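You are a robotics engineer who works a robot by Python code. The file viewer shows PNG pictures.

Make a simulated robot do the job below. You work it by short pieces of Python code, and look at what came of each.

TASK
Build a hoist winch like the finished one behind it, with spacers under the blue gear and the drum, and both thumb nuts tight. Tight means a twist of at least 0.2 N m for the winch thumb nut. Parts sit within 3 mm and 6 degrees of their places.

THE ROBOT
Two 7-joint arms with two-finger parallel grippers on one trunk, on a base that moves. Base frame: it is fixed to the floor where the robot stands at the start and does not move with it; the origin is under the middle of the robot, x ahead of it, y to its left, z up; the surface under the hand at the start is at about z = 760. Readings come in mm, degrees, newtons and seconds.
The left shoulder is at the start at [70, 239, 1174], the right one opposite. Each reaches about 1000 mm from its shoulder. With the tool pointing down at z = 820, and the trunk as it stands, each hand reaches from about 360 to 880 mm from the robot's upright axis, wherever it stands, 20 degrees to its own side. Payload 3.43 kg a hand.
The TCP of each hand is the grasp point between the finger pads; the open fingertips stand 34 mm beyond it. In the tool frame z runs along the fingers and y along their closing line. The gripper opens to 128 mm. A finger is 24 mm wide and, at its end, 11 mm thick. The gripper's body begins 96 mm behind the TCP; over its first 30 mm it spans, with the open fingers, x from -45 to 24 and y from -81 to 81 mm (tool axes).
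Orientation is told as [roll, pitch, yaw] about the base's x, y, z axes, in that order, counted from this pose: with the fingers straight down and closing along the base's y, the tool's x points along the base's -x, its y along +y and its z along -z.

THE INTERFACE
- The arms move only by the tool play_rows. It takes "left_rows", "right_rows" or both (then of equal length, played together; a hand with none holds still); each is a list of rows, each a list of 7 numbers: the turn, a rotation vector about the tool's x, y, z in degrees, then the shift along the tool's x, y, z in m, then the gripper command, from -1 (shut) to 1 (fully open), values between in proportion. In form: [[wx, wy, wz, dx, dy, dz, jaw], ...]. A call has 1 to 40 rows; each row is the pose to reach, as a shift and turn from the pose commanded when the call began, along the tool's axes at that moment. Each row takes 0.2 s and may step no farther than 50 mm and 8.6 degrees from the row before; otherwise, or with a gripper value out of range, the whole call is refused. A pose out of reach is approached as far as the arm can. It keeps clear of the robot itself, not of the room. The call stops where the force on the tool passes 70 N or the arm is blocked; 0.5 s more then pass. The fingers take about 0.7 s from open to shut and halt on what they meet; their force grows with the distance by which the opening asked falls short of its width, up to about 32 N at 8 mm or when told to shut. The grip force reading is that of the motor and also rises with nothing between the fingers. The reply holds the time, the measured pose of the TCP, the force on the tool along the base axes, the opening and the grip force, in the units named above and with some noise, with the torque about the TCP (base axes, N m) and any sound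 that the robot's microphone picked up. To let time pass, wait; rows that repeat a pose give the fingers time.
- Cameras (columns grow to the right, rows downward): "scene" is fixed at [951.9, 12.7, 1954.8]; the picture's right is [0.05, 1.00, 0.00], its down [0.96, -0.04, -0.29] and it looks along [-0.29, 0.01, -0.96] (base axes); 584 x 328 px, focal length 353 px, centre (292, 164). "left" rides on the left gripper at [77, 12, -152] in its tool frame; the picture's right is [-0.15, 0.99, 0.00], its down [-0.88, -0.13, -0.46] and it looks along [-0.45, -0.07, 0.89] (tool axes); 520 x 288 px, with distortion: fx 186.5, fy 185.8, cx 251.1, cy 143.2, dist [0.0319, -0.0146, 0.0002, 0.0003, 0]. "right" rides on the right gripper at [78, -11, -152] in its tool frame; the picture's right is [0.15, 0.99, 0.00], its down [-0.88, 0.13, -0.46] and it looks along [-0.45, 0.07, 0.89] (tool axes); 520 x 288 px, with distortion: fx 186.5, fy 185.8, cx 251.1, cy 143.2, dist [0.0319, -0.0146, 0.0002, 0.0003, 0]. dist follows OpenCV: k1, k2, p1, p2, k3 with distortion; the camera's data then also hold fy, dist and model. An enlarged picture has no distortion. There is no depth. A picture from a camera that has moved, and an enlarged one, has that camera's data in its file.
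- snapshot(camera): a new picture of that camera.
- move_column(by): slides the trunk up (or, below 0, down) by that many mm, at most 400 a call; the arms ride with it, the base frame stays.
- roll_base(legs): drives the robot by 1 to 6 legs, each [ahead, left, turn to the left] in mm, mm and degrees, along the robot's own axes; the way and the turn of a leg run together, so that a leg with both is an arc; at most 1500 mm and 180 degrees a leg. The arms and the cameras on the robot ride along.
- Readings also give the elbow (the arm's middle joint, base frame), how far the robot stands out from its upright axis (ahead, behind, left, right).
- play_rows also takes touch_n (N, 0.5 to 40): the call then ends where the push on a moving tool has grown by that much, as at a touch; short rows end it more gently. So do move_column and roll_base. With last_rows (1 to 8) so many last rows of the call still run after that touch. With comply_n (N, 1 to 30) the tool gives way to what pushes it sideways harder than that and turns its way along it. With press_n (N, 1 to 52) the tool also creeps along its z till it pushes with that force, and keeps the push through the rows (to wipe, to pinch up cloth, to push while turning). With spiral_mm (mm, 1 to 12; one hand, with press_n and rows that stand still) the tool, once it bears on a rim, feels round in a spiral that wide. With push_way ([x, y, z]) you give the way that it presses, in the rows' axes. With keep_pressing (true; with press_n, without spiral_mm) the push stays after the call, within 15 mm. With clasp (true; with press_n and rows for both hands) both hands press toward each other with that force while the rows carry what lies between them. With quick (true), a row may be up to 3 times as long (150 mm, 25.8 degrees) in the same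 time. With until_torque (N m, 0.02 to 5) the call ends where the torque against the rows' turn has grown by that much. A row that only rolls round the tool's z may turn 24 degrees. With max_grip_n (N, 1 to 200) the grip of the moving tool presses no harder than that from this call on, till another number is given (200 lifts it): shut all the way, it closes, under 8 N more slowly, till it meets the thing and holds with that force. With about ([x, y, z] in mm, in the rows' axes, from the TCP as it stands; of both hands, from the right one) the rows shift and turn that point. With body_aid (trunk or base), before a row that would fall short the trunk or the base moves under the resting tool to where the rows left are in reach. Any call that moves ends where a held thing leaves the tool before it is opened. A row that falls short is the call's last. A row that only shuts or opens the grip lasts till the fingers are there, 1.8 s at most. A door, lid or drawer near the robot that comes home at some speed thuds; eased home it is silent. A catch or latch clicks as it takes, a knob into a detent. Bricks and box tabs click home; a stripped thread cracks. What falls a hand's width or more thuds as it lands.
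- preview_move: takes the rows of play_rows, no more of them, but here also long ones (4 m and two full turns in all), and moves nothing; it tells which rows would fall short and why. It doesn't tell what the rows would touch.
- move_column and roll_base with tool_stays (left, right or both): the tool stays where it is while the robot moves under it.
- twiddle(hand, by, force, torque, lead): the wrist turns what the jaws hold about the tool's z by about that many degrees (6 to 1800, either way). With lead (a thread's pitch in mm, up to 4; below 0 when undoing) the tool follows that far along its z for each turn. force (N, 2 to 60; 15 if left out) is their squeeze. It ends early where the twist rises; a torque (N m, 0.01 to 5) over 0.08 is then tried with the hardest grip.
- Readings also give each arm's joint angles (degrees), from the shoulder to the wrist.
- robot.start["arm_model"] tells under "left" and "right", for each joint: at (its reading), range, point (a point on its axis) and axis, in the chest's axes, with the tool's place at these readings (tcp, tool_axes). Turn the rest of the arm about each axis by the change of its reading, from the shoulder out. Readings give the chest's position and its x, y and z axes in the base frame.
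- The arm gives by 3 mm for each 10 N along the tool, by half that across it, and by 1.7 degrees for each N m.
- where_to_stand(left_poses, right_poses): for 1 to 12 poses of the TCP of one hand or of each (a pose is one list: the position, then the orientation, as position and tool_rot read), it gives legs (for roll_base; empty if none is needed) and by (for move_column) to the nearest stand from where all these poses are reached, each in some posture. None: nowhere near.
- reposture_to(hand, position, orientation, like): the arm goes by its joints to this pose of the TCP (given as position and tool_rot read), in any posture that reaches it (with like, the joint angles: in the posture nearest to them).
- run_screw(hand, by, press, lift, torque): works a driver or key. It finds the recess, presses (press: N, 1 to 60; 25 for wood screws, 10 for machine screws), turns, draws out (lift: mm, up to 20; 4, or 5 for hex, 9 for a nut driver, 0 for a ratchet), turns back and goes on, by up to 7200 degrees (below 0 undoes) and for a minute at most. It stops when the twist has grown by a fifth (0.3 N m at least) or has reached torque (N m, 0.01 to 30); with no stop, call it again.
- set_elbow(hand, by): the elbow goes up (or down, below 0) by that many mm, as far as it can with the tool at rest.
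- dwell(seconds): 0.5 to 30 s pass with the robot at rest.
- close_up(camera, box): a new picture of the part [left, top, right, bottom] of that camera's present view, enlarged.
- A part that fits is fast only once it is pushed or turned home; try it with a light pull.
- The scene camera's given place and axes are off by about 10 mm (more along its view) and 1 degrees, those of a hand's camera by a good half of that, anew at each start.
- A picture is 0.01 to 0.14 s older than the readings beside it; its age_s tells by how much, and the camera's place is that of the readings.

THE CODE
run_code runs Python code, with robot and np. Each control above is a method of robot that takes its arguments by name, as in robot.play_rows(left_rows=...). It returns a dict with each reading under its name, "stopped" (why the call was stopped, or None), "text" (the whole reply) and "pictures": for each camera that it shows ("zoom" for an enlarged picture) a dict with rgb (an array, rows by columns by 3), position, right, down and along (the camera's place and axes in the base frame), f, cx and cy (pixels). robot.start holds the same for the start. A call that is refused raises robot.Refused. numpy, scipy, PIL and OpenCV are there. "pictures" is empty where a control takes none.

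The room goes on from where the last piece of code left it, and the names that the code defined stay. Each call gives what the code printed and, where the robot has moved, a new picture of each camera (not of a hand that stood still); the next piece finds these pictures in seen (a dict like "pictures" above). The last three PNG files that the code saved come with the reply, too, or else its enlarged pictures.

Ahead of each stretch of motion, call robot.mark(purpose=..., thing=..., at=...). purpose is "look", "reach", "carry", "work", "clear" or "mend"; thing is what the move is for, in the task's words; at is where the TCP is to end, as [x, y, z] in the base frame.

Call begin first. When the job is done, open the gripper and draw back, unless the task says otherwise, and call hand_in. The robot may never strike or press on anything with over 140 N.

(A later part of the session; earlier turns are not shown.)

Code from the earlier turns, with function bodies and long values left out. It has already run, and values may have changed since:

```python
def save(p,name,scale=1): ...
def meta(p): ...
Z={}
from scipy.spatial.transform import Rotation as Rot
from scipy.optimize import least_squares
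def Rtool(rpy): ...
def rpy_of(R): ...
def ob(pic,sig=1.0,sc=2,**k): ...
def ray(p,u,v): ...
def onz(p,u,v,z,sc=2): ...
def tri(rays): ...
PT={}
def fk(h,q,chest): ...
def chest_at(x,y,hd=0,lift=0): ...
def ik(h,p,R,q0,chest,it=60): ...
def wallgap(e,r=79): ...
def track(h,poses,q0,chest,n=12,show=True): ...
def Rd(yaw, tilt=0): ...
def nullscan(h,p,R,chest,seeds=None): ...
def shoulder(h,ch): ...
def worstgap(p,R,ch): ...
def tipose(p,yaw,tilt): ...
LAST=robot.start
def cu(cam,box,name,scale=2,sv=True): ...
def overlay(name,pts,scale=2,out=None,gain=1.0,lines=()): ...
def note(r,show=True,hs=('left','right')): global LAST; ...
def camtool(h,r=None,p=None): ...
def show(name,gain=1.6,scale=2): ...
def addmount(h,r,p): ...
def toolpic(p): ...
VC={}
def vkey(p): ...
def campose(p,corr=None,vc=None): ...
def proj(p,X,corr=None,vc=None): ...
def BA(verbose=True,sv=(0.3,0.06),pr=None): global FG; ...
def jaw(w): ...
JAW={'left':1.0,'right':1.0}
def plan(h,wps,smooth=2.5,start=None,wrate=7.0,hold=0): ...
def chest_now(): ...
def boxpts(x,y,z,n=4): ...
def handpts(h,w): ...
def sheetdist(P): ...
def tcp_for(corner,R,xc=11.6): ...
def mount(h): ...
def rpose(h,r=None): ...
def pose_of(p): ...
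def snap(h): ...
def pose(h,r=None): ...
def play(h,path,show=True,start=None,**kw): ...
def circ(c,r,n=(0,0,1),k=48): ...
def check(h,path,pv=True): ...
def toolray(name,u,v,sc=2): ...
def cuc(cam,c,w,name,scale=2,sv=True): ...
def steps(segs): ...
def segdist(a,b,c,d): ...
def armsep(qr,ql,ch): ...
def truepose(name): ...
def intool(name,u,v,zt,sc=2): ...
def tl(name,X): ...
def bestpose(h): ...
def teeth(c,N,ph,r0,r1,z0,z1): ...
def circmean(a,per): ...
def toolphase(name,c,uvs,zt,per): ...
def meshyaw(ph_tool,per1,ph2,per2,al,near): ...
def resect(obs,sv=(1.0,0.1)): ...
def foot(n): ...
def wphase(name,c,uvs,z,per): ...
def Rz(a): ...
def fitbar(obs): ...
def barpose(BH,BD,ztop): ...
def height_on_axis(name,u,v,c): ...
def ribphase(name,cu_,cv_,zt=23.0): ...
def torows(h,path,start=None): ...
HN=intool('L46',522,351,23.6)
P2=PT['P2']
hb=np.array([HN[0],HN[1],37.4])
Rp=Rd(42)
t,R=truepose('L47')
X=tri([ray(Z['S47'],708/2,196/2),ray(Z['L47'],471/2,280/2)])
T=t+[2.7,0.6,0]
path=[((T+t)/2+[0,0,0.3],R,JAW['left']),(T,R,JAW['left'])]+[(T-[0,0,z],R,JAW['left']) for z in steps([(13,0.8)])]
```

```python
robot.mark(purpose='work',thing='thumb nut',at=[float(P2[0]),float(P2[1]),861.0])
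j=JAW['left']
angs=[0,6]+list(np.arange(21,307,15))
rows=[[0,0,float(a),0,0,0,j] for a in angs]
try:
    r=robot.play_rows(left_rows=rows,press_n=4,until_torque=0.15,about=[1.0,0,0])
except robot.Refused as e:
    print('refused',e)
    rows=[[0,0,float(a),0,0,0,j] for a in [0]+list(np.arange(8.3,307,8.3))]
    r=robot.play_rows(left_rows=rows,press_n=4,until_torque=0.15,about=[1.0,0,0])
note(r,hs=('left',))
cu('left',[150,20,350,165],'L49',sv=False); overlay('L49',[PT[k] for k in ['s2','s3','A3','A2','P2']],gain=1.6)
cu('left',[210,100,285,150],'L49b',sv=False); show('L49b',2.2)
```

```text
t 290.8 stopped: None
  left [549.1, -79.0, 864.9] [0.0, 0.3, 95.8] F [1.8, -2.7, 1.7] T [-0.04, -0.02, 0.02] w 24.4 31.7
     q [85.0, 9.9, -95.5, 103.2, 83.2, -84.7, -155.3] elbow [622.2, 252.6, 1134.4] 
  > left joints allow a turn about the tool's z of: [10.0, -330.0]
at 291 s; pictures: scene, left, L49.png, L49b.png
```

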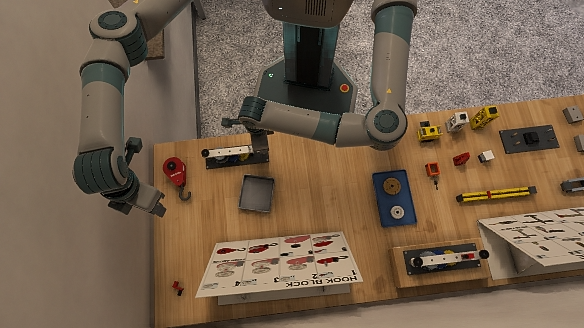

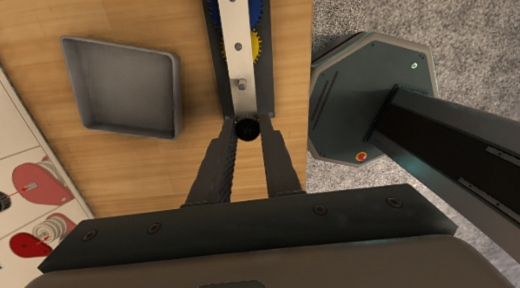

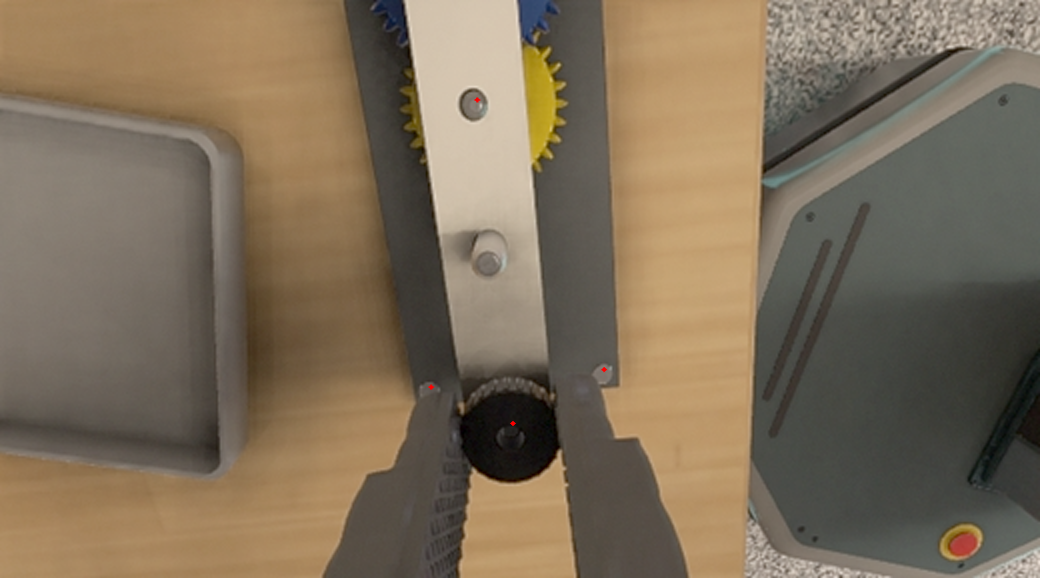

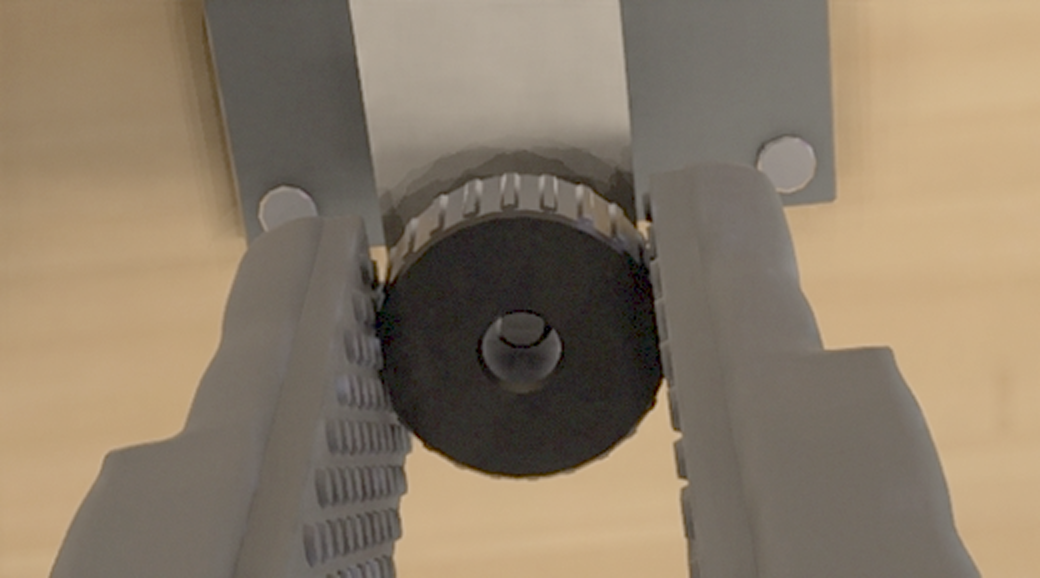

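```python
def stroke(shift=(0,0,0),A=306.,guard=0.17,step=15.):
    s=[float(v)/1000 for v in shift]; jo=jaw(35)
    n=int(np.ceil(A/22.)); back=[[0,0,0,0,0,0,jo],[0,0,0,*s,jo]]+[[0,0,-A*(i+1)/n,*s,jo] for i in range(n)]+[[0,0,-A,*s,jaw(8)]]
    note(robot.play_rows(left_rows=back),show=False)
    fw=[[0,0,float(a),0,0,0,jaw(8)] for a in np.linspace(0,A,int(np.ceil(A/step))+1)[1:]]
    r=note(robot.play_rows(left_rows=fw,until_torque=guard),hs=('left',)); JAW['left']=jaw(8)
    return r
t,R=bestpose('left'); sh=R.T@np.array([0.25,-0.35,0])+[1.0,0,0.3]
r=stroke(sh)
cu('left',[210,100,285,150],'L50b',sv=False); show('L50b',2.2)
```

```text
t 299.7 stopped: None
  left [549.1, -79.3, 861.5] [-0.1, 0.1, 95.8] F [1.5, -0.5, -0.5] T [-0.04, 0.02, 0.04] w 24.4 31.8
     q [85.6, 9.6, -97.2, 102.8, 83.5, -83.1, -155.2] elbow [620.5, 251.1, 1141.3] 
  > left joints allow a turn about the tool's z of: [10.0, -330.0]
at 300 s; pictures: scene, L50b.png
```

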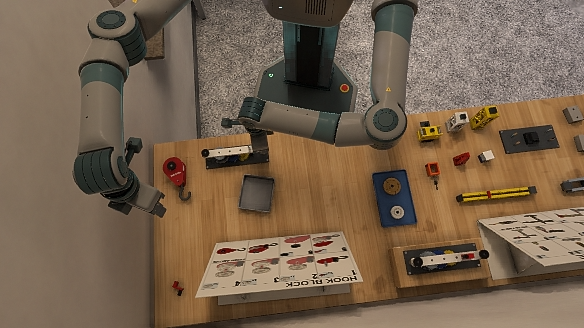

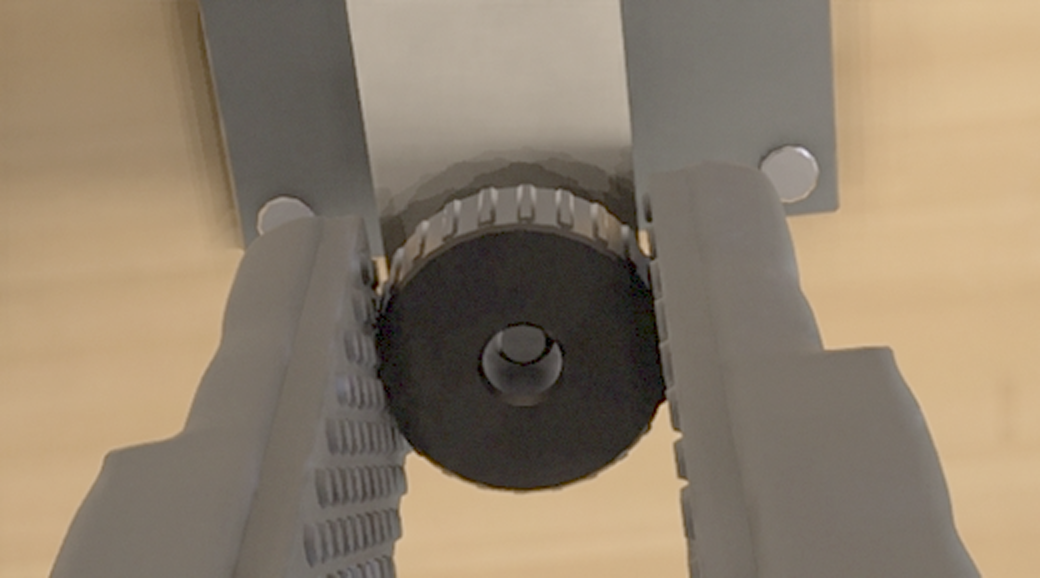

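```python
for i in range(2):
    r=stroke((0,0,0.6),step=15 if i==0 else 11)
    cu('left',[210,100,285,150],'L51b%d'%i,sv=False); show('L51b%d'%i,2.2)
    if r['stopped']: break
```

```text
t 308.8 stopped: None
  left [549.4, -79.4, 860.5] [0.0, 0.1, 95.6] F [1.0, -4.7, 0.6] T [-0.05, -0.1, 0.03] w 24.8 31.6
     q [85.9, 9.5, -98.1, 102.7, 83.7, -82.1, -155.5] elbow [621.0, 250.1, 1146.3] 
  > left joints allow a turn about the tool's z of: [10.0, -330.0]
t 319.3 stopped: None
  left [549.3, -79.0, 860.0] [0.0, 0.0, 95.9] F [0.4, -0.8, 0.3] T [-0.04, 0.01, 0.07] w 24.7 32.7
     q [86.4, 9.3, -98.7, 102.6, 84.1, -81.7, -155.1] elbow [618.9, 244.5, 1151.0] 
  > left joints allow a turn about the tool's z of: [10.0, -330.0]
at 319 s; pictures: scene, L51b0.png, L51b1.png
```

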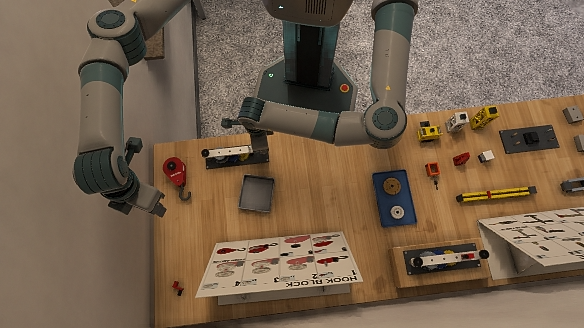

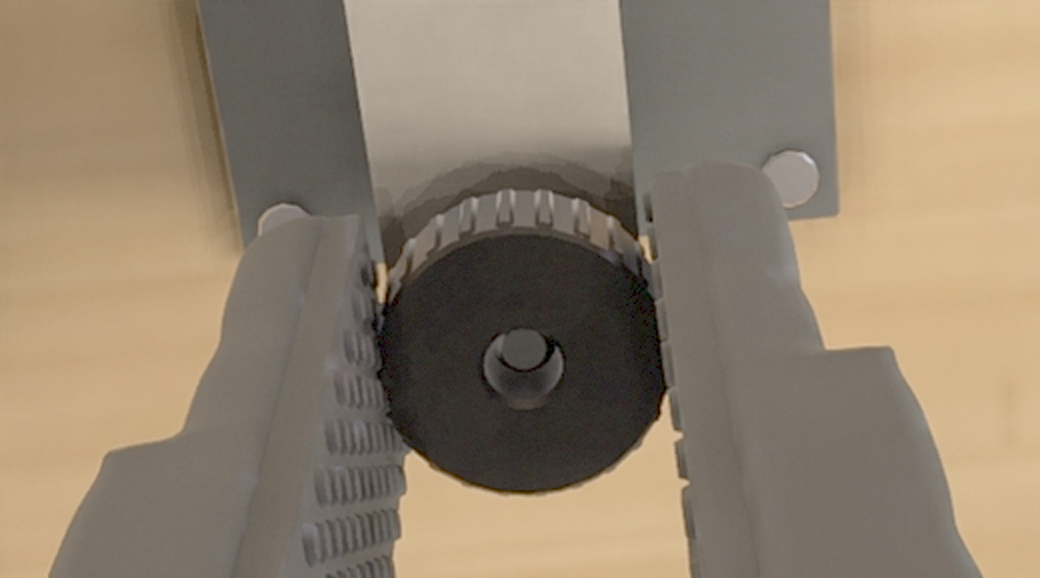

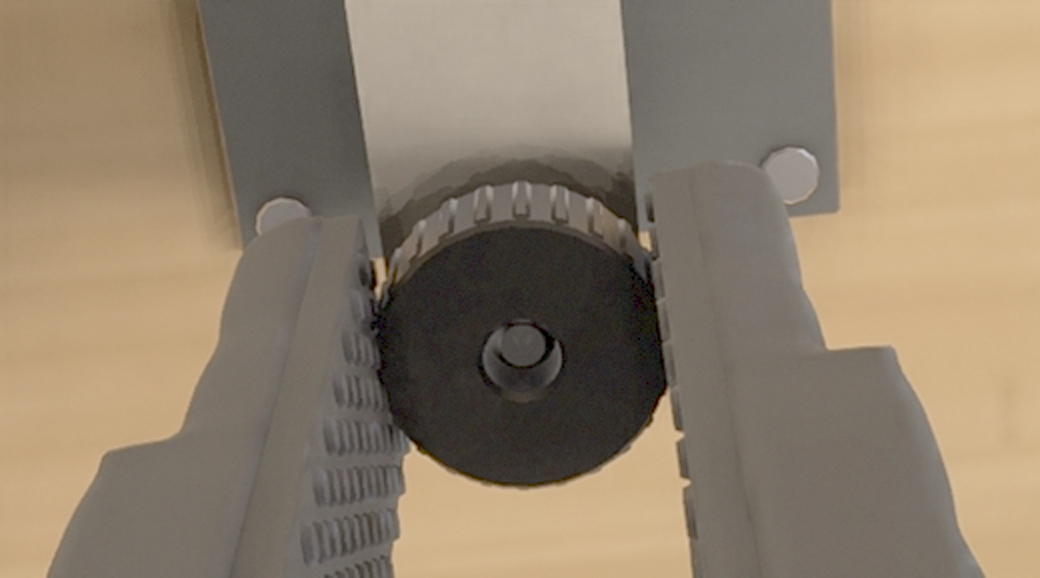

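```python
r=stroke((0,0,0.0),A=170.,guard=0.42,step=4.5)
cu('left',[210,100,285,150],'L52b',sv=False); show('L52b',2.2)
```

```text
t 330.6 stopped: None
  left [550.7, -80.2, 860.4] [-0.1, 0.1, 96.0] F [0.9, -2.2, 0.9] T [-0.17, 0.0, 0.1] w 24.5 32.5
     q [85.9, 9.3, -98.3, 102.5, 83.6, -82.1, -155.0] elbow [619.9, 246.5, 1148.9] 
  > left joints allow a turn about the tool's z of: [10.0, -330.0]
at 331 s; pictures: scene, L52b.png
```

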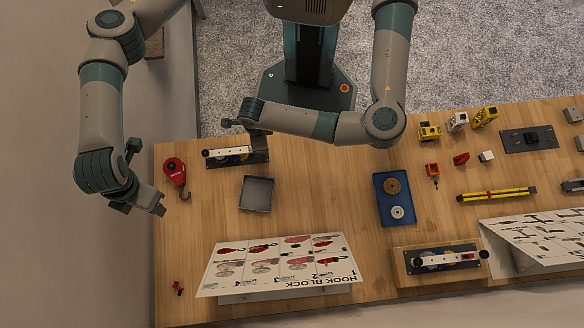

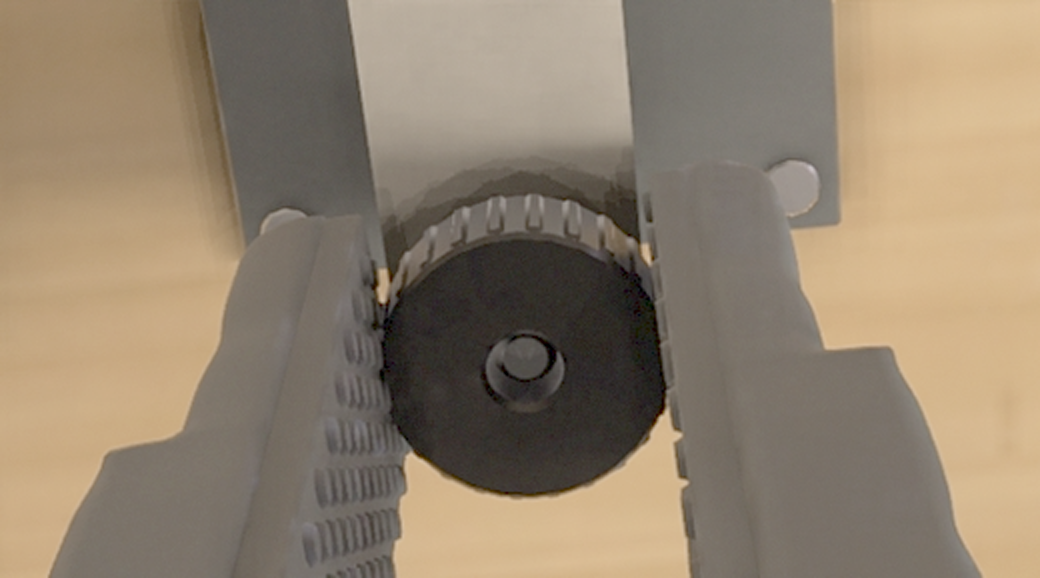

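```python
print(ribphase('L51b1',521,360),ribphase('L52b',525,370))
t,R=bestpose('left')
r=stroke(R.T@np.array([0.1,-0.3,0]),A=120.,guard=0.42,step=3.5)
cu('left',[210,100,285,150],'L53b',sv=False); show('L53b',2.2)
```

```text
-5.5631096860393585 -1.9295735582472229
t 340.9 stopped: None
  left [550.6, -79.7, 860.7] [-0.1, -0.2, 96.3] F [0.9, 0.2, 0.2] T [-0.02, -0.01, 0.34] w 24.5 32.2
     q [86.1, 9.3, -97.5, 102.6, 84.2, -83.1, -154.9] elbow [622.5, 247.3, 1144.2] 
  > left joints allow a turn about the tool's z of: [10.0, -330.0]
at 341 s; pictures: scene, L53b.png
```

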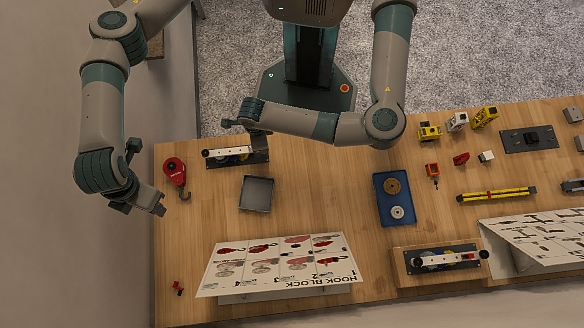

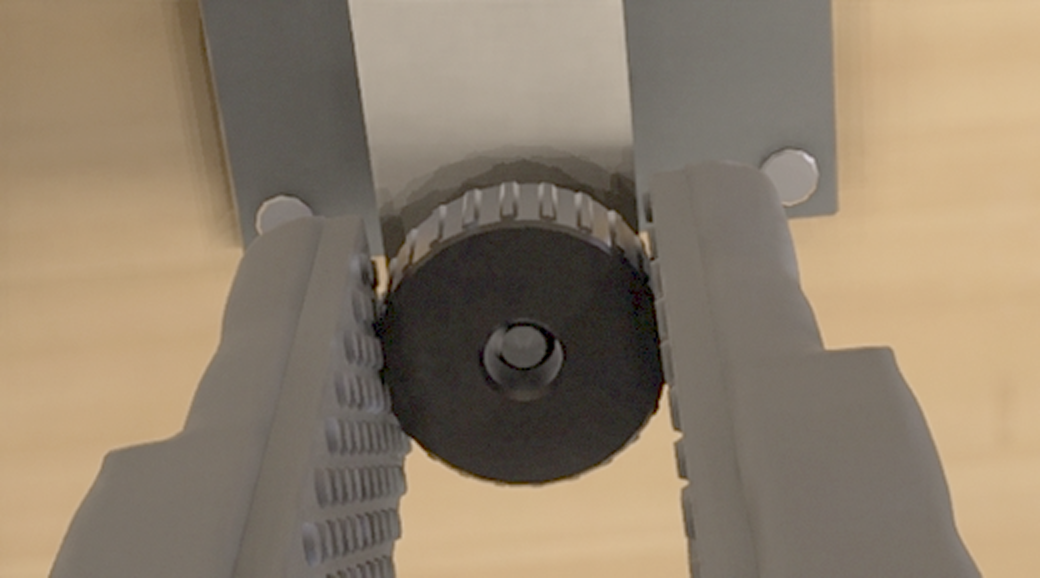

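```python
cuc('right',(257,137),34,'R54',sv=False); show('R54',1.8)
cuc('scene',(178,288),40,'S54',sv=False); show('S54',1.6)
cuc('scene',(466,256),40,'Smod',sv=False); show('Smod',1.6)
```

```text
at 341 s; pictures: R54.png, S54.png, Smod.png
```

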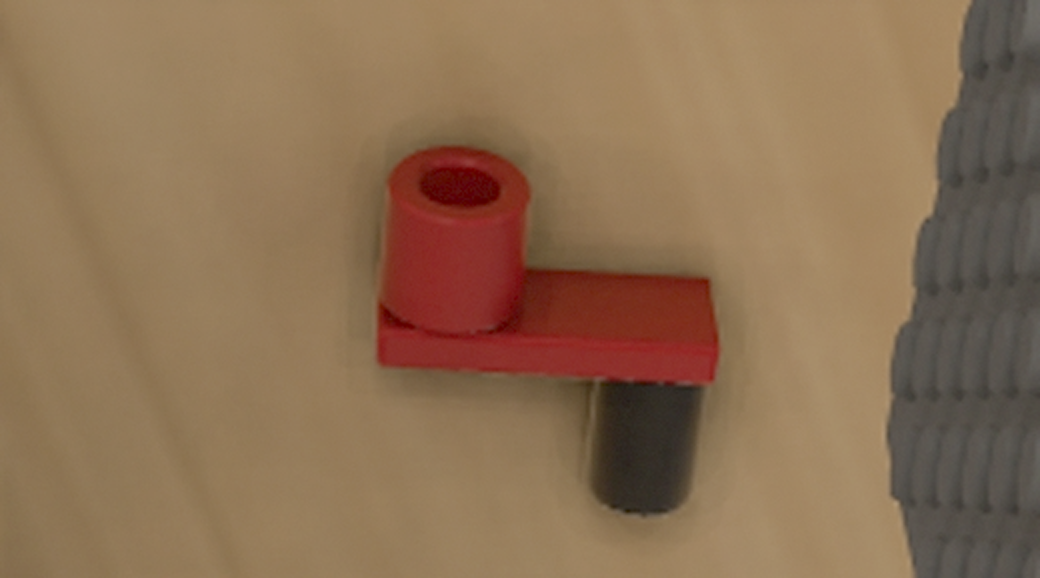

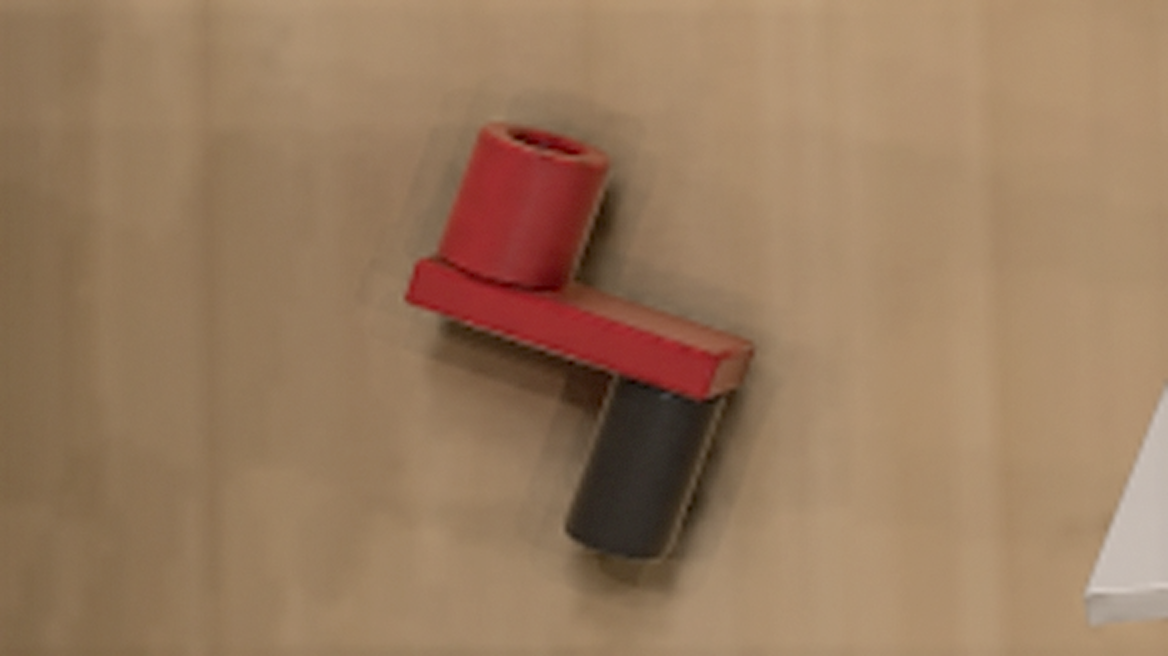

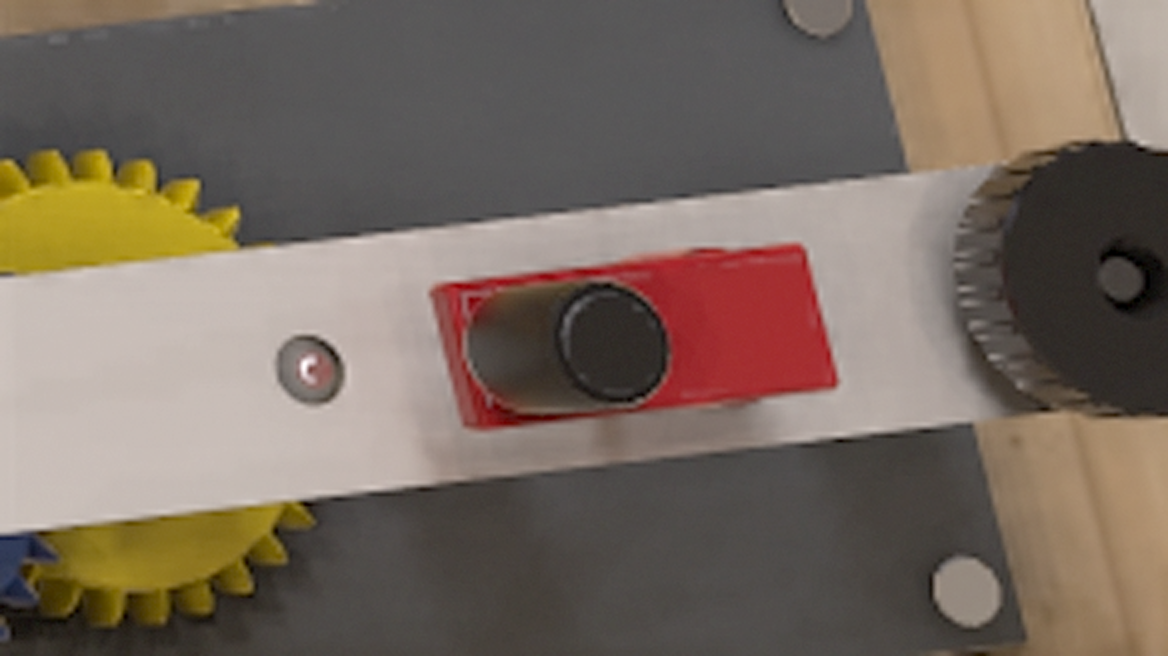

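```python
def cpts(d):
    Lh,ta,wa,x0,x1,rad,Lk=d
    return dict(h=(0,0,0),u0=(x0,wa,Lh),t0=(x0,wa,Lh+ta),u1=(x1,wa,Lh),t1=(x1,wa,Lh+ta),l1=(x1,-wa,Lh),k=(rad,0,Lh+ta+Lk))
CO=[('S54',dict(h=(546,143),u0=(417,261),t0=(405,299),u1=(720,356),t1=(705,400),l1=(755,345),k=(618,538)),2.0),
    ('R54',dict(h=(459,184),u0=(378,328),t0=(377,364),u1=(718,344),t1=(714,381),l1=(710,279)),2.0),
    ('R2cr',dict(h=(354,217),l1=(666,294),u0=(232,345),t0=(236,361)),2.0)]
zc=np.array([0.96,-0.28,0]);xc=np.array([0.28,0.96,0]);Rc0=np.array([xc,np.cross(zc,xc),zc]).T; print(Rc0[:,1])
def res(x):
    Rk=Rot.from_rotvec(x[3:6]).as_matrix()@Rc0; P=cpts(x[6:13]); r=[]
    vc=dict(VC); vc[vkey(Z['R54'])]=x[13:19]
    for k,o,s in CO:
        for n,uv in o.items(): r+=list((proj(Z[k],x[:3]+Rk@P[n],None,vc)-np.array(uv)/2)/s*2)
    return np.r_[r,x[13:19]/np.repeat((1,.1),3)]
s=least_squares(res,np.r_[969,-374.6,768,0,0,0,15,5,6,-7,27,20,20,np.zeros(6)])
CP=s.x[:3]; CR=Rot.from_rotvec(s.x[3:6]).as_matrix()@Rc0; CD=s.x[6:13]; VC[vkey(Z['R54'])]=s.x[13:19]
print(CP,CD,np.abs(s.fun).max()); np.set_printoptions(precision=3); print(CR)
def cranklines(p,R,rh=7.3,rk=5.4):
    Lh,ta,wa,x0,x1,rad,Lk=CD
    L=[circ([0,0,0],rh),circ([0,0,Lh],rh),circ([0,0,0],4.2),circ([rad,0,Lh+ta],rk),circ([rad,0,Lh+ta+Lk],rk)]
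    for z in (Lh,Lh+ta): L.append(np.array([[x0,-wa,z],[x1,-wa,z],[x1,wa,z],[x0,wa,z],[x0,-wa,z]]))
    return [np.array(l)@R.T+p for l in L]
for k in ['S54','R54','R2cr']: overlay(k,[],gain=1.7,lines=cranklines(CP,CR))
```

```text
[-0.  0.  1.]
[ 968.78 -374.81  768.43] [14.2   4.33  6.41 -7.22 27.89 22.45 17.42] 2.400321075526392
[[ 0.342  0.049  0.938]
 [ 0.939  0.014 -0.343]
 [-0.03   0.999 -0.041]]
at 341 s; pictures: S54.png, R54.png, R2cr.png
```

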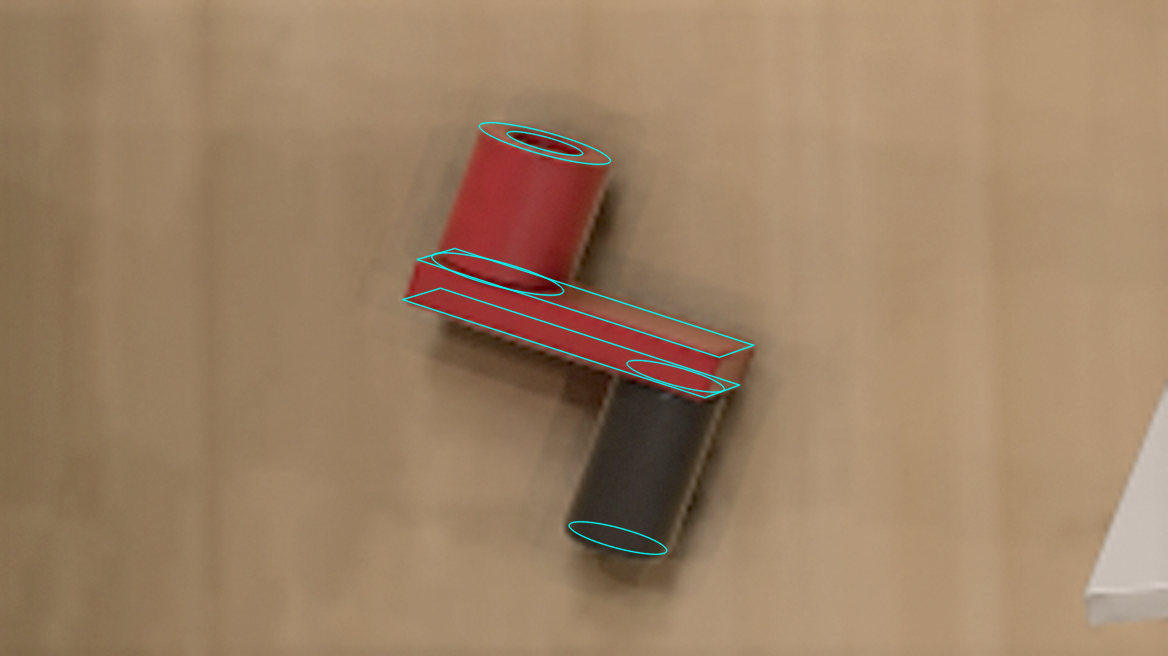

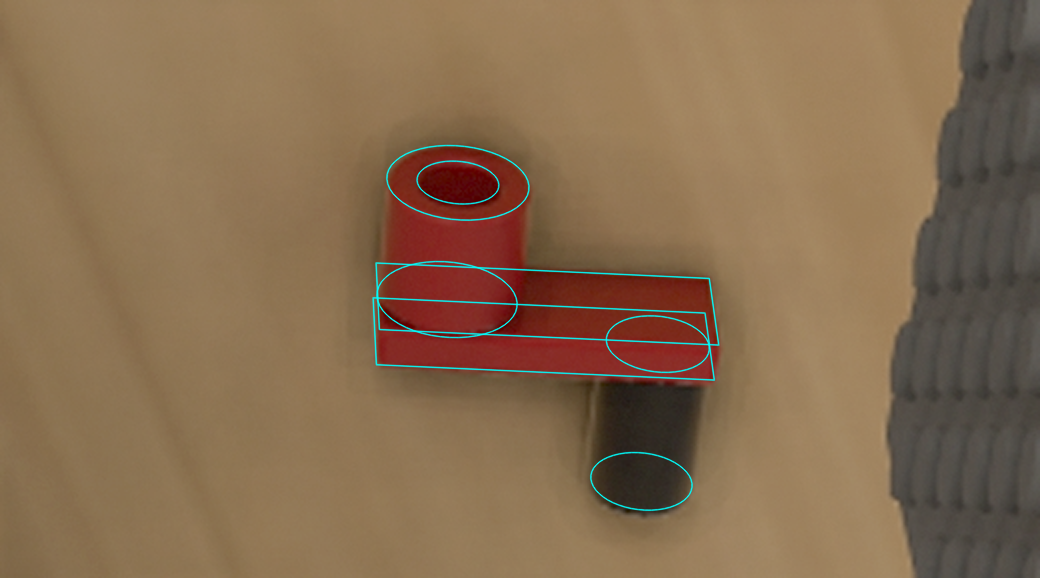

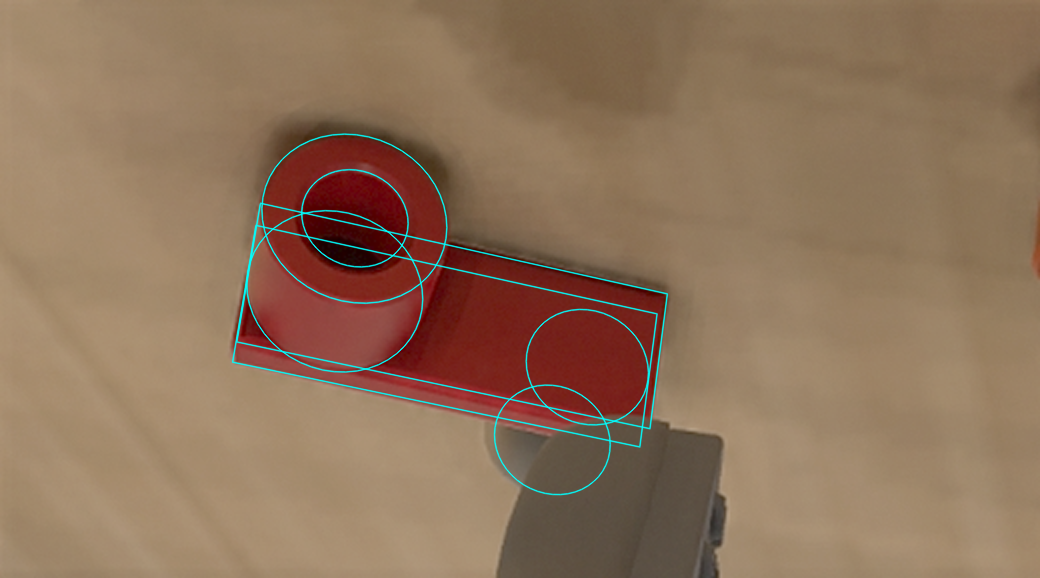

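```python
np.set_printoptions(precision=2)
az=np.degrees(np.arctan2(CR[1,2],CR[0,2])); print(az)
Rpick=Rd(az); Gc=CP+np.array([np.cos(np.radians(az)),np.sin(np.radians(az)),0])*1.0; Gc[2]=796
print(robot.where_to_stand(right_poses=[[*Gc.tolist(),0,0,float(az)]],left_poses=[[553,-146,885,0,0,4]])['text'])
qR_=LAST['right_joint angles']; qL_=LAST['left_joint angles']
for st in [(215,80,-3),(235,90,-5)]:
    ch=chest_at(*st); print(st,worstgap(Gc,Rpick,ch))
    for phi,H in [(30,(820,60,1000)),(45,(800,100,1000)),(15,(850,20,1000))]:
        print(' phi',phi,worstgap(H,Rd(phi,90),ch))
        track('right',[('over',Gc+[0,0,200],Rpick),('pick',Gc,Rpick),('up',Gc+[-50,20,130],Rd(az,15)),('mid',(840,-200,970),Rd(0,45)),('hand',H,Rd(phi,90))],qR_,ch)
    track('left',[('take',(830,100,1055),Rd(-150)),('place',(553,-146,900),Rd(4))],qL_[:6]+[-60],ch)
```

```text
-20.097235097436922
legs: [[225.0, -75.0, 0.0], [0.0, 0.0, 30.0]]
by: 0.0
(215, 80, -3) (42, 744)
 phi 30 (21, 399)
over       [ 96.  34. -96.  45.  95. -92.  28.] elbow [ 632. -392. 1215.] gap 22 err 0.0
pick       [ 80.  31. -97.  39.  94. -77.  25.] elbow [ 640. -372. 1108.] gap 19 err 0.0
up         [ 93.  49. -99.  84.  81. -75.  54.] elbow [ 559. -480. 1187.] gap -62 err 0.0
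mid        [ 92.  54. -99. 128.  42. -71.  81.] elbow [ 531. -504. 1179.] gap -87 err 0.0
hand       [ 70.  34. -99. 129. -28. -64.  96.] elbow [ 609. -393. 1044.] gap -80 err 0.0
 phi 45 (14, 412)
over       [ 96.  34. -96.  45.  95. -92.  28.] elbow [ 632. -392. 1215.] gap 22 err 0.0
pick       [ 80.  31. -97.  39.  94. -77.  25.] elbow [ 640. -372. 1108.] gap 19 err 0.0
up         [ 93.  49. -99.  84.  81. -75.  54.] elbow [ 559. -480. 1187.] gap -62 err 0.0
mid        [ 92.  54. -99. 128.  42. -71.  81.] elbow [ 531. -504. 1179.] gap -87 err 0.0
hand       [ 66.  36. -93. 126. -28. -44.  93.] elbow [ 596. -402. 1027.] gap -81 err 0.0
 phi 15 (37, 409)
over       [ 96.  34. -96.  45.  95. -92.  28.] elbow [ 632. -392. 1215.] gap 22 err 0.0
pick       [ 80.  31. -97.  39.  94. -77.  25.] elbow [ 640. -372. 1108.] gap 19 err 0.0
up         [ 93.  49. -99.  84.  81. -75.  54.] elbow [ 559. -480. 1187.] gap -62 err 0.0
mid        [ 92.  54. -99. 128.  42. -71.  81.] elbow [ 531. -504. 1179.] gap -87 err 0.0
hand       [  74.   31. -103.  127.  -25.  -81.   98.] elbow [ 628. -374. 1060.] gap -79 err 0.0
take       [101.  20. -88.  91. 100. -95. -76.] elbow [ 708.  413. 1253.] gap 750 err 0.0
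place      [  97.  -15. -102.  103.   94.  -75.  125.] elbow [ 691.  151. 1219.] gap 562 err 0.0
(235, 90, -5) (31, 735)
 phi 30 (20, 387)
over       [ 97.  34. -96.  49.  95. -92.  30.] elbow [ 633. -400. 1215.] gap 14 err 0.0
pick       [ 81.  32. -97.  44.  93. -76.  27.] elbow [ 641. -383. 1110.] gap 11 err 0.0
up         [ 93.  49. -99.  86.  80. -75.  54.] elbow [ 560. -482. 1187.] gap -64 err 0.0
mid        [ 92.  54. -99. 129.  41. -72.  81.] elbow [ 531. -504. 1178.] gap -87 err 0.0
hand       [ 69.  34. -99. 131. -28. -64.  94.] elbow [ 612. -394. 1038.] gap -80 err 0.0
 phi 45 (13, 400)
over       [ 97.  34. -96.  49.  95. -92.  30.] elbow [ 633. -400. 1215.] gap 14 err 0.0
pick       [ 81.  32. -97.  44.  93. -76.  27.] elbow [ 641. -383. 1110.] gap 11 err 0.0
up         [ 93.  49. -99.  86.  80. -75.  54.] elbow [ 560. -482. 1187.] gap -64 err 0.0
mid        [ 92.  54. -99. 129.  41. -72.  81.] elbow [ 531. -504. 1178.] gap -87 err 0.0
hand       [ 66.  35. -94. 128. -28. -44.  92.] elbow [ 598. -403. 1022.] gap -82 err 0.0
 phi 15 (36, 397)
over       [ 97.  34. -96.  49.  95. -92.  30.] elbow [ 633. -400. 1215.] gap 14 err 0.0
pick       [ 81.  32. -97.  44.  93. -76.  27.] elbow [ 641. -383. 1110.] gap 11 err 0.0
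up         [ 93.  49. -99.  86.  80. -75.  54.] elbow [ 560. -482. 1187.] gap -64 err 0.0
mid        [ 92.  54. -99. 129.  41. -72.  81.] elbow [ 531. -504. 1178.] gap -87 err 0.0
hand       [  73.   31. -103.  129.  -26.  -82.   97.] elbow [ 631. -375. 1054.] gap -79 err 0.0
take       [101.  23. -88.  96. 101. -95. -71.] elbow [ 736.  423. 1254.] gap 741 err 0.0
place      [  98.  -16. -102.  105.   94.  -75.  129.] elbow [ 711.  141. 1222.] gap 550 err 0.0
at 341 s; pictures: scene
```

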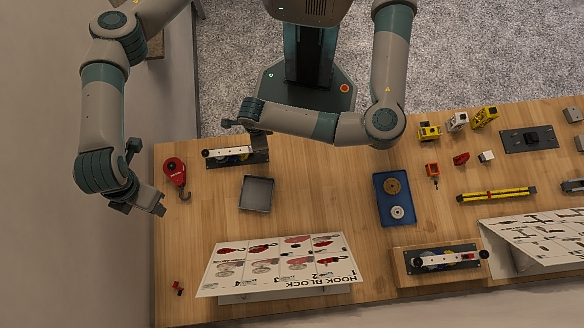

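```python
SB=(250,130,-10); chB=chest_at(*SB)
def BtoA(p,R):
    a=LAST['robot x, y, heading']; M=Rz(a[2]-SB[2])
    return M@(np.array(p,float)-[SB[0],SB[1],0])+[a[0],a[1],0],M@R
phi=50; RH=Rd(phi,90); hub=np.array([830,170,960.]); HRp=hub-RH@[1.0,0,27.3]
xc_=RH[:,1]; Lk_tip=hub+xc_*22+[0,0,18.5+2]; RL=Rd(phi+90); HLp=Lk_tip+[0,0,33.6]
print(worstgap(Gc,Rpick,chB),worstgap(HRp,RH,chB))
rp=[(Gc+[0,0,200],Rpick),(Gc,Rpick),(Gc+[-15,0,200],Rpick),((935,-240,1030),Rd(0,5)),((905,-60,1010),Rd(20,30)),((870,80,990),Rd(38,62)),(HRp,RH)]
q=track('right',[(str(i),p,R) for i,(p,R) in enumerate(rp)],qR_,chB)
ql=track('left',[('wait',HLp+[0,0,130],RL),('take',HLp,RL),('mid',(700,20,1000),Rd(-150)),('place',(553,-146,900),Rd(-86.4))],qL_,chB)
rr=[(*BtoA(p,R),-1.0) for p,R in rp[3:]]+[(*BtoA(HRp,RH),jaw(14))]*5
ll=[(*BtoA(HLp+[0,0,130],RL),jaw(30))]*4+[(*BtoA(HLp+[0,0,z],RL),jaw(26)) for z in (60,30,15,5,0)]
print(robot.preview_move(left_rows=torows('left',ll),right_rows=torows('right',rr))['text'])
```

```text
(84, 753) (58, 447)
0          [ 96.  28. -95.  40.  95. -93.  22.] elbow [ 633. -354. 1214.] gap 60 err 0.0
1          [ 80.  25. -96.  32.  94. -77.  18.] elbow [ 642. -331. 1104.] gap 56 err 0.0
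2          [ 96.  32. -95.  47.  95. -92.  26.] elbow [ 617. -375. 1215.] gap 39 err 0.0
3          [100.  33. -93.  73.  95. -90.  30.] elbow [ 609. -382. 1237.] gap 29 err 0.0
4          [ 96.  33. -92. 106.  74. -68.  47.] elbow [ 610. -384. 1211.] gap 22 err 0.0
5          [ 78.  31. -88. 121.  29. -50.  60.] elbow [ 612. -373. 1097.] gap 27 err 0.0
6          [ 47.  29. -75. 120. -12. -25.  64.] elbow [ 536. -343.  918.] gap 41 err 0.0
wait       [ 109.   34.  -85.  104.  110. -102. -137.] elbow [ 742.  505. 1302.] gap 741 err 0.0
take       [  99.   36.  -90.  112.   99.  -92. -135.] elbow [ 754.  517. 1232.] gap 914 err 0.0
mid        [102.  13. -94. 113. 100. -85. -41.] elbow [ 781.  347. 1261.] gap 752 err 0.0
place      [  97.  -17. -101.  102.   94.  -76.   41.] elbow [ 725.  133. 1217.] gap 542 err 0.0
every row is in reach
at 341 s; pictures: scene
```

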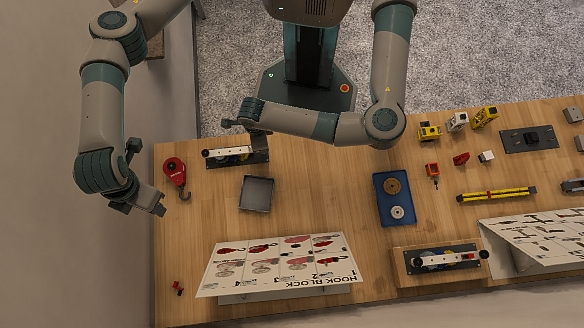

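```python
SB=(255,130,-10); chB=chest_at(*SB)
hub=np.array([835,170,1035.]); HRp=hub-RH@[1.0,0,27.3]; HLp=hub+xc_*22+[0,0,20.5+33.6]
Wp,WR=BtoA(HLp+[0,0,90],RL); print(Wp,rpy_of(WR))
t,R=bestpose('left')
rel=[(t,R,jaw(32)),(t+[0,0,1.5],R,jaw(37))]; JAW['left']=jaw(37)
p1=rel+plan('left',[(t+[0,0,40],R,37,20),(Wp,WR,32,40)],start=(t+[0,0,1.5],R))
check('left',p1,pv=False)
robot.mark(purpose='clear',thing='thumb nut',at=Wp.tolist())
r=play('left',p1,start=(t,R))
cu('scene',[195,135,285,180],'S55',sv=False); show('S55',1.3)
```

```text
[ 633.83  114.67 1179.1 ] [  0.    0.  134.9]
15 rows {'wall': 312.26, 'sheet': 284.22, 'lowz': 956.53, 'elb': 661.53, 'worst': 1000000000.0, 'err': 0.0} [ 112.   34.  -83.  102.  113. -104. -138.] [ 589.  436. 1321.]
t 345.5 stopped: None
  left [634.3, 114.1, 1176.7] [-0.1, 0.2, 134.3] F [0.7, 0.0, 0.8] T [0.02, -0.06, -0.02] w 32.7 0.1
     q [113.3, 33.9, -84.1, 102.8, 113.2, -103.3, -138.0] elbow [583.1, 439.0, 1323.3] 
  > left joints allow a turn about the tool's z of: [30.0, -340.0]
  by camera [ 634.94  114.38 1176.96] [  0.01   0.18 134.23] aim [ 633.83  114.67 1179.1 ] [  0.    0.  134.9]
at 346 s; pictures: scene, left, S55.png
```

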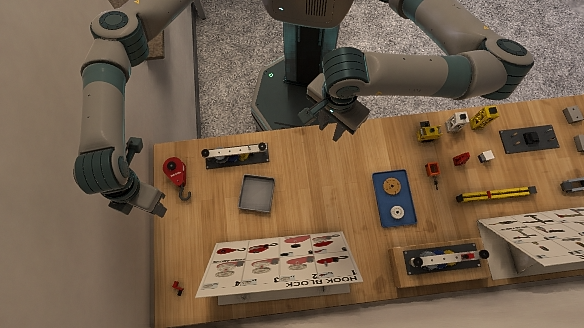

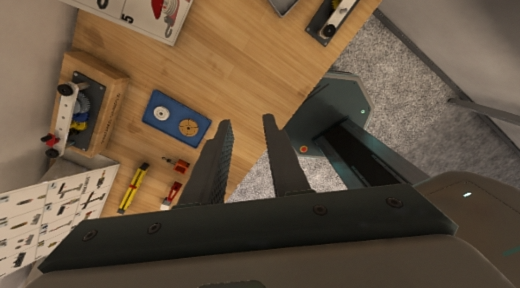

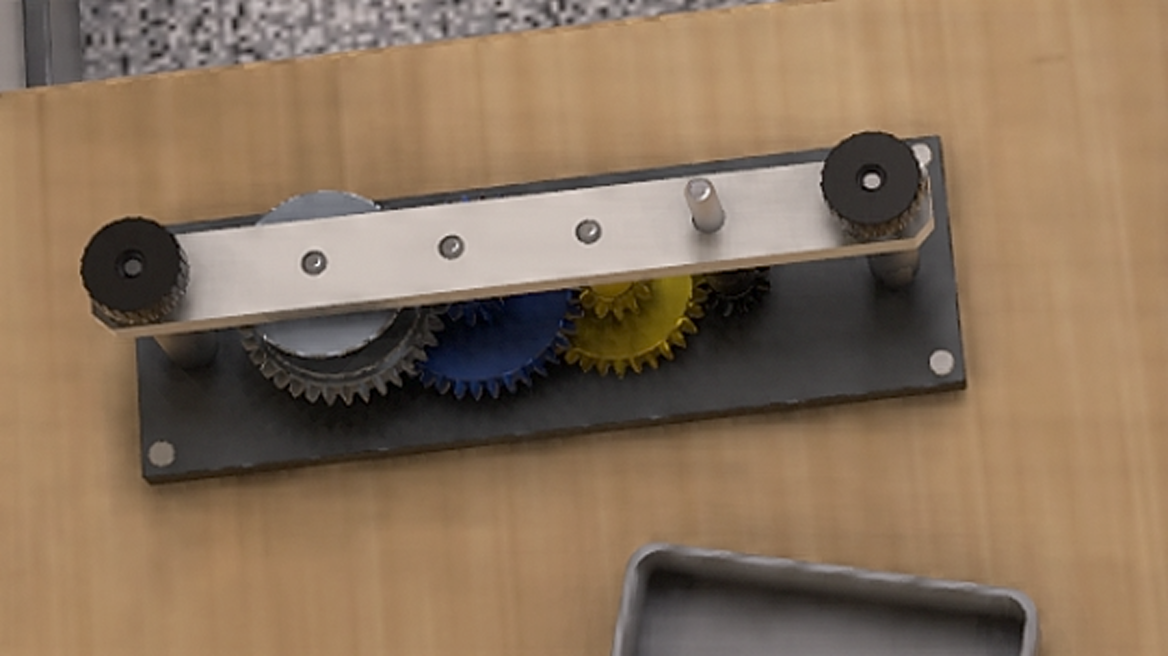

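```python
robot.mark(purpose='reach',thing='crank',at=[1013.0,-245.0,1124.0])
r=note(robot.roll_base(legs=[[178,59,5.1]]))
print(r['robot x, y, heading'],r['chest position'])
cu('right',[150,0,350,112],'R56',sv=False); overlay('R56',[],gain=1.5,lines=cranklines(CP,CR))
```

```text
t 348.1 stopped: None
  left [819.5, 180.3, 1177.6] [-0.2, 0.2, 139.3] F [-1.4, 0.3, 0.3] T [-0.05, 0.01, -0.04] w 32.7 0.0
     q [113.3, 33.9, -84.1, 102.8, 113.2, -103.3, -138.0] elbow [740.8, 500.3, 1323.4] 
  right [1009.9, -246.2, 1124.4] [0.3, -5.2, -19.9] F [0.6, -0.3, 0.7] T [-0.02, 0.01, 0.01] w 35.1 0.2
     q [106.1, 18.8, -93.5, 43.8, 96.5, -97.6, 35.0] elbow [659.6, -297.2, 1285.8] gap 115
[262.1, 128.7, -10.1] [263.4, 126.9, 1174.1]
at 348 s; pictures: scene, right, left, R56.png
```

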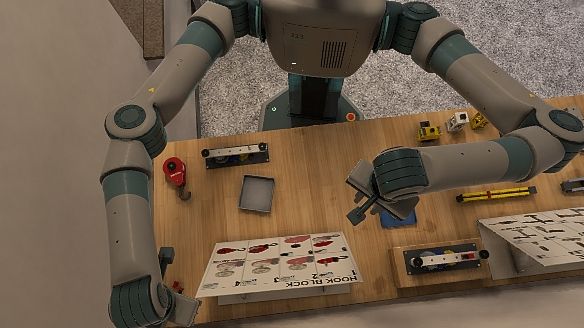

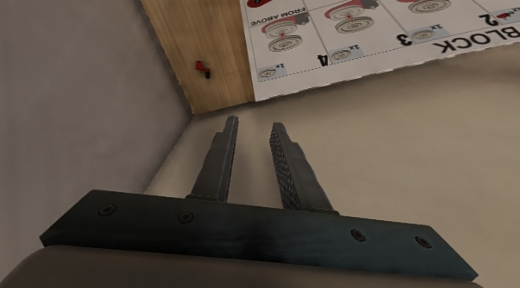

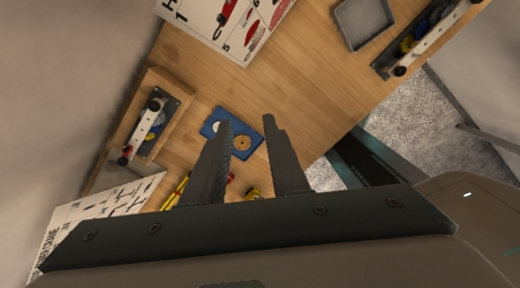

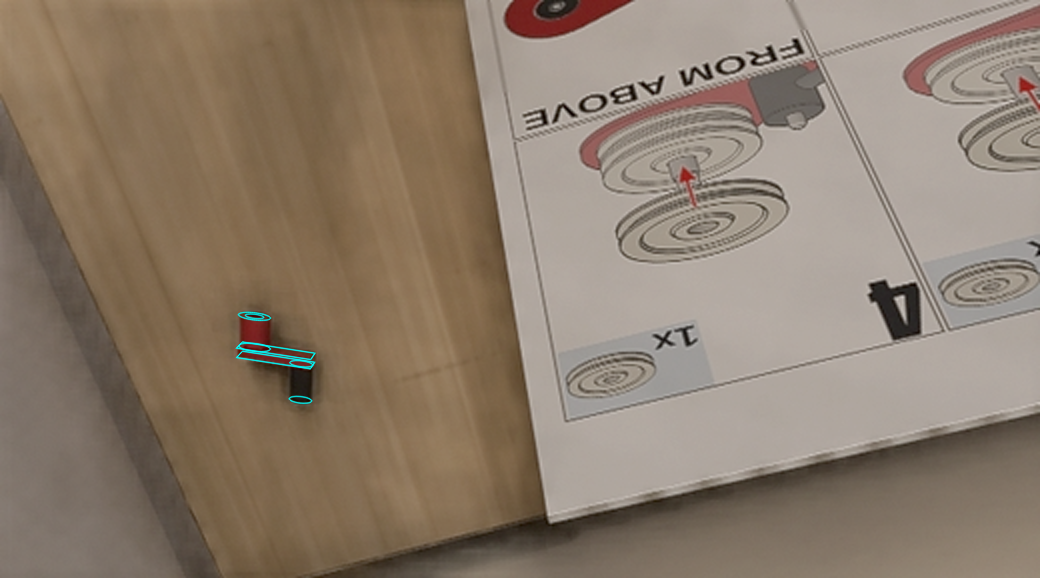

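```python
print('baseboard',onz('wall',782,535,0),onz('Rwall',802,270,0),onz('Rwall',795,5,0),'top edge',onz('Rwall',787,275,80),onz('Lwall',473,295,80))
print('body end',onz('S34',420,300,852.5+112)[0]-555,onz('S34',500,328,852.5+96)[0]-555,onz('S34',400,272,852.5+160)[0]-555)
def handpts(h,w):
    cy=12 if h=='left' else -11
    P=[boxpts((-26,24),(-75,75),(-170,-96)),boxpts((-45,-24),(-20,20),(-170,-96)),boxpts((-52,52),(-52,52),(-290,-180)),boxpts((52,104),(cy-24,cy+24),(-180,-135)),boxpts((-12,12),(-36,36),(-96,34))]
    return np.vstack(P)
t,R=bestpose('right'); G=Gc+[0,0,10]-Rpick[:,0]*(-2.0)
path=plan('right',[(np.array([975,-360,1085]),Rpick,36,35),(G+[0,0,220],Rpick,36,35),(G+[0,0,25],Rpick,34,40),(G,Rpick,34,10)],start=(t,R),hold=1)
check('right',path); print([worstgap(p,R_,chest_now())[0] for p,R_,j in path])
```

```text
baseboard [ 171.03 -509.14   -0.  ] [ 547.8  -487.13    0.  ] [ 219.8  -505.15    0.  ] top edge [ 548.83 -489.36   80.  ] [ 473.59 -482.83   80.  ]
body end 63.239155174780535 65.80851559291477 72.74293687719671
16 rows {'wall': 18.87, 'sheet': 49.91, 'lowz': 772.0, 'elb': 35.26, 'worst': 36.0, 'err': 0.0} [ 82.  28. -97.  42.  93. -77.  23.] [ 638. -361. 1113.]
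every row is in reach
[115, 105, 90, 76, 63, 51, 41, 37, 36, 38, 43, 47, 51, 53, 54, 54]
at 348 s; pictures: scene
```

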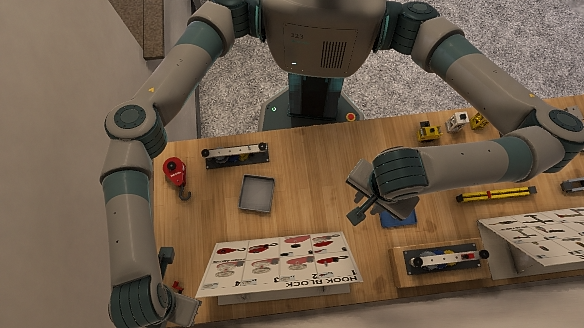

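```python
G=Gc+[0,0,16]+Rpick[:,0]*1.0
path=plan('right',[(np.array([975,-358,1085]),Rpick,36,35),(G+[0,2,215],Rpick,36,35),(G+[0,0,25],Rpick,32,36),(G,Rpick,32,10)],start=(t,R),hold=1)
robot.mark(purpose='reach',thing='crank',at=Gc.tolist())
r=play('right',path,start=(t,R))
cu('right',[215,92,300,150],'R57',sv=False); overlay('R57',[],gain=2.0,lines=cranklines(CP,CR),out='R57o'); show('R57',2.0)
```

```text
t 352.4 stopped: None
  right [968.7, -373.9, 812.2] [0.0, 0.1, -20.0] F [0.2, 0.0, -0.1] T [-0.01, 0.01, -0.05] w 32.7 0.1
     q [83.2, 29.0, -98.4, 43.5, 94.3, -77.5, 24.5] elbow [633.2, -365.9, 1126.0] gap 48
  > right joints allow a turn about the tool's z of: [150.0, -190.0]
  by camera [ 967.74 -372.67  811.87] [ -0.18   0.22 -19.99] aim [ 968.78 -374.81  812.  ] [  0.    0.  -20.1]
at 352 s; pictures: scene, right, R57o.png, R57.png
```

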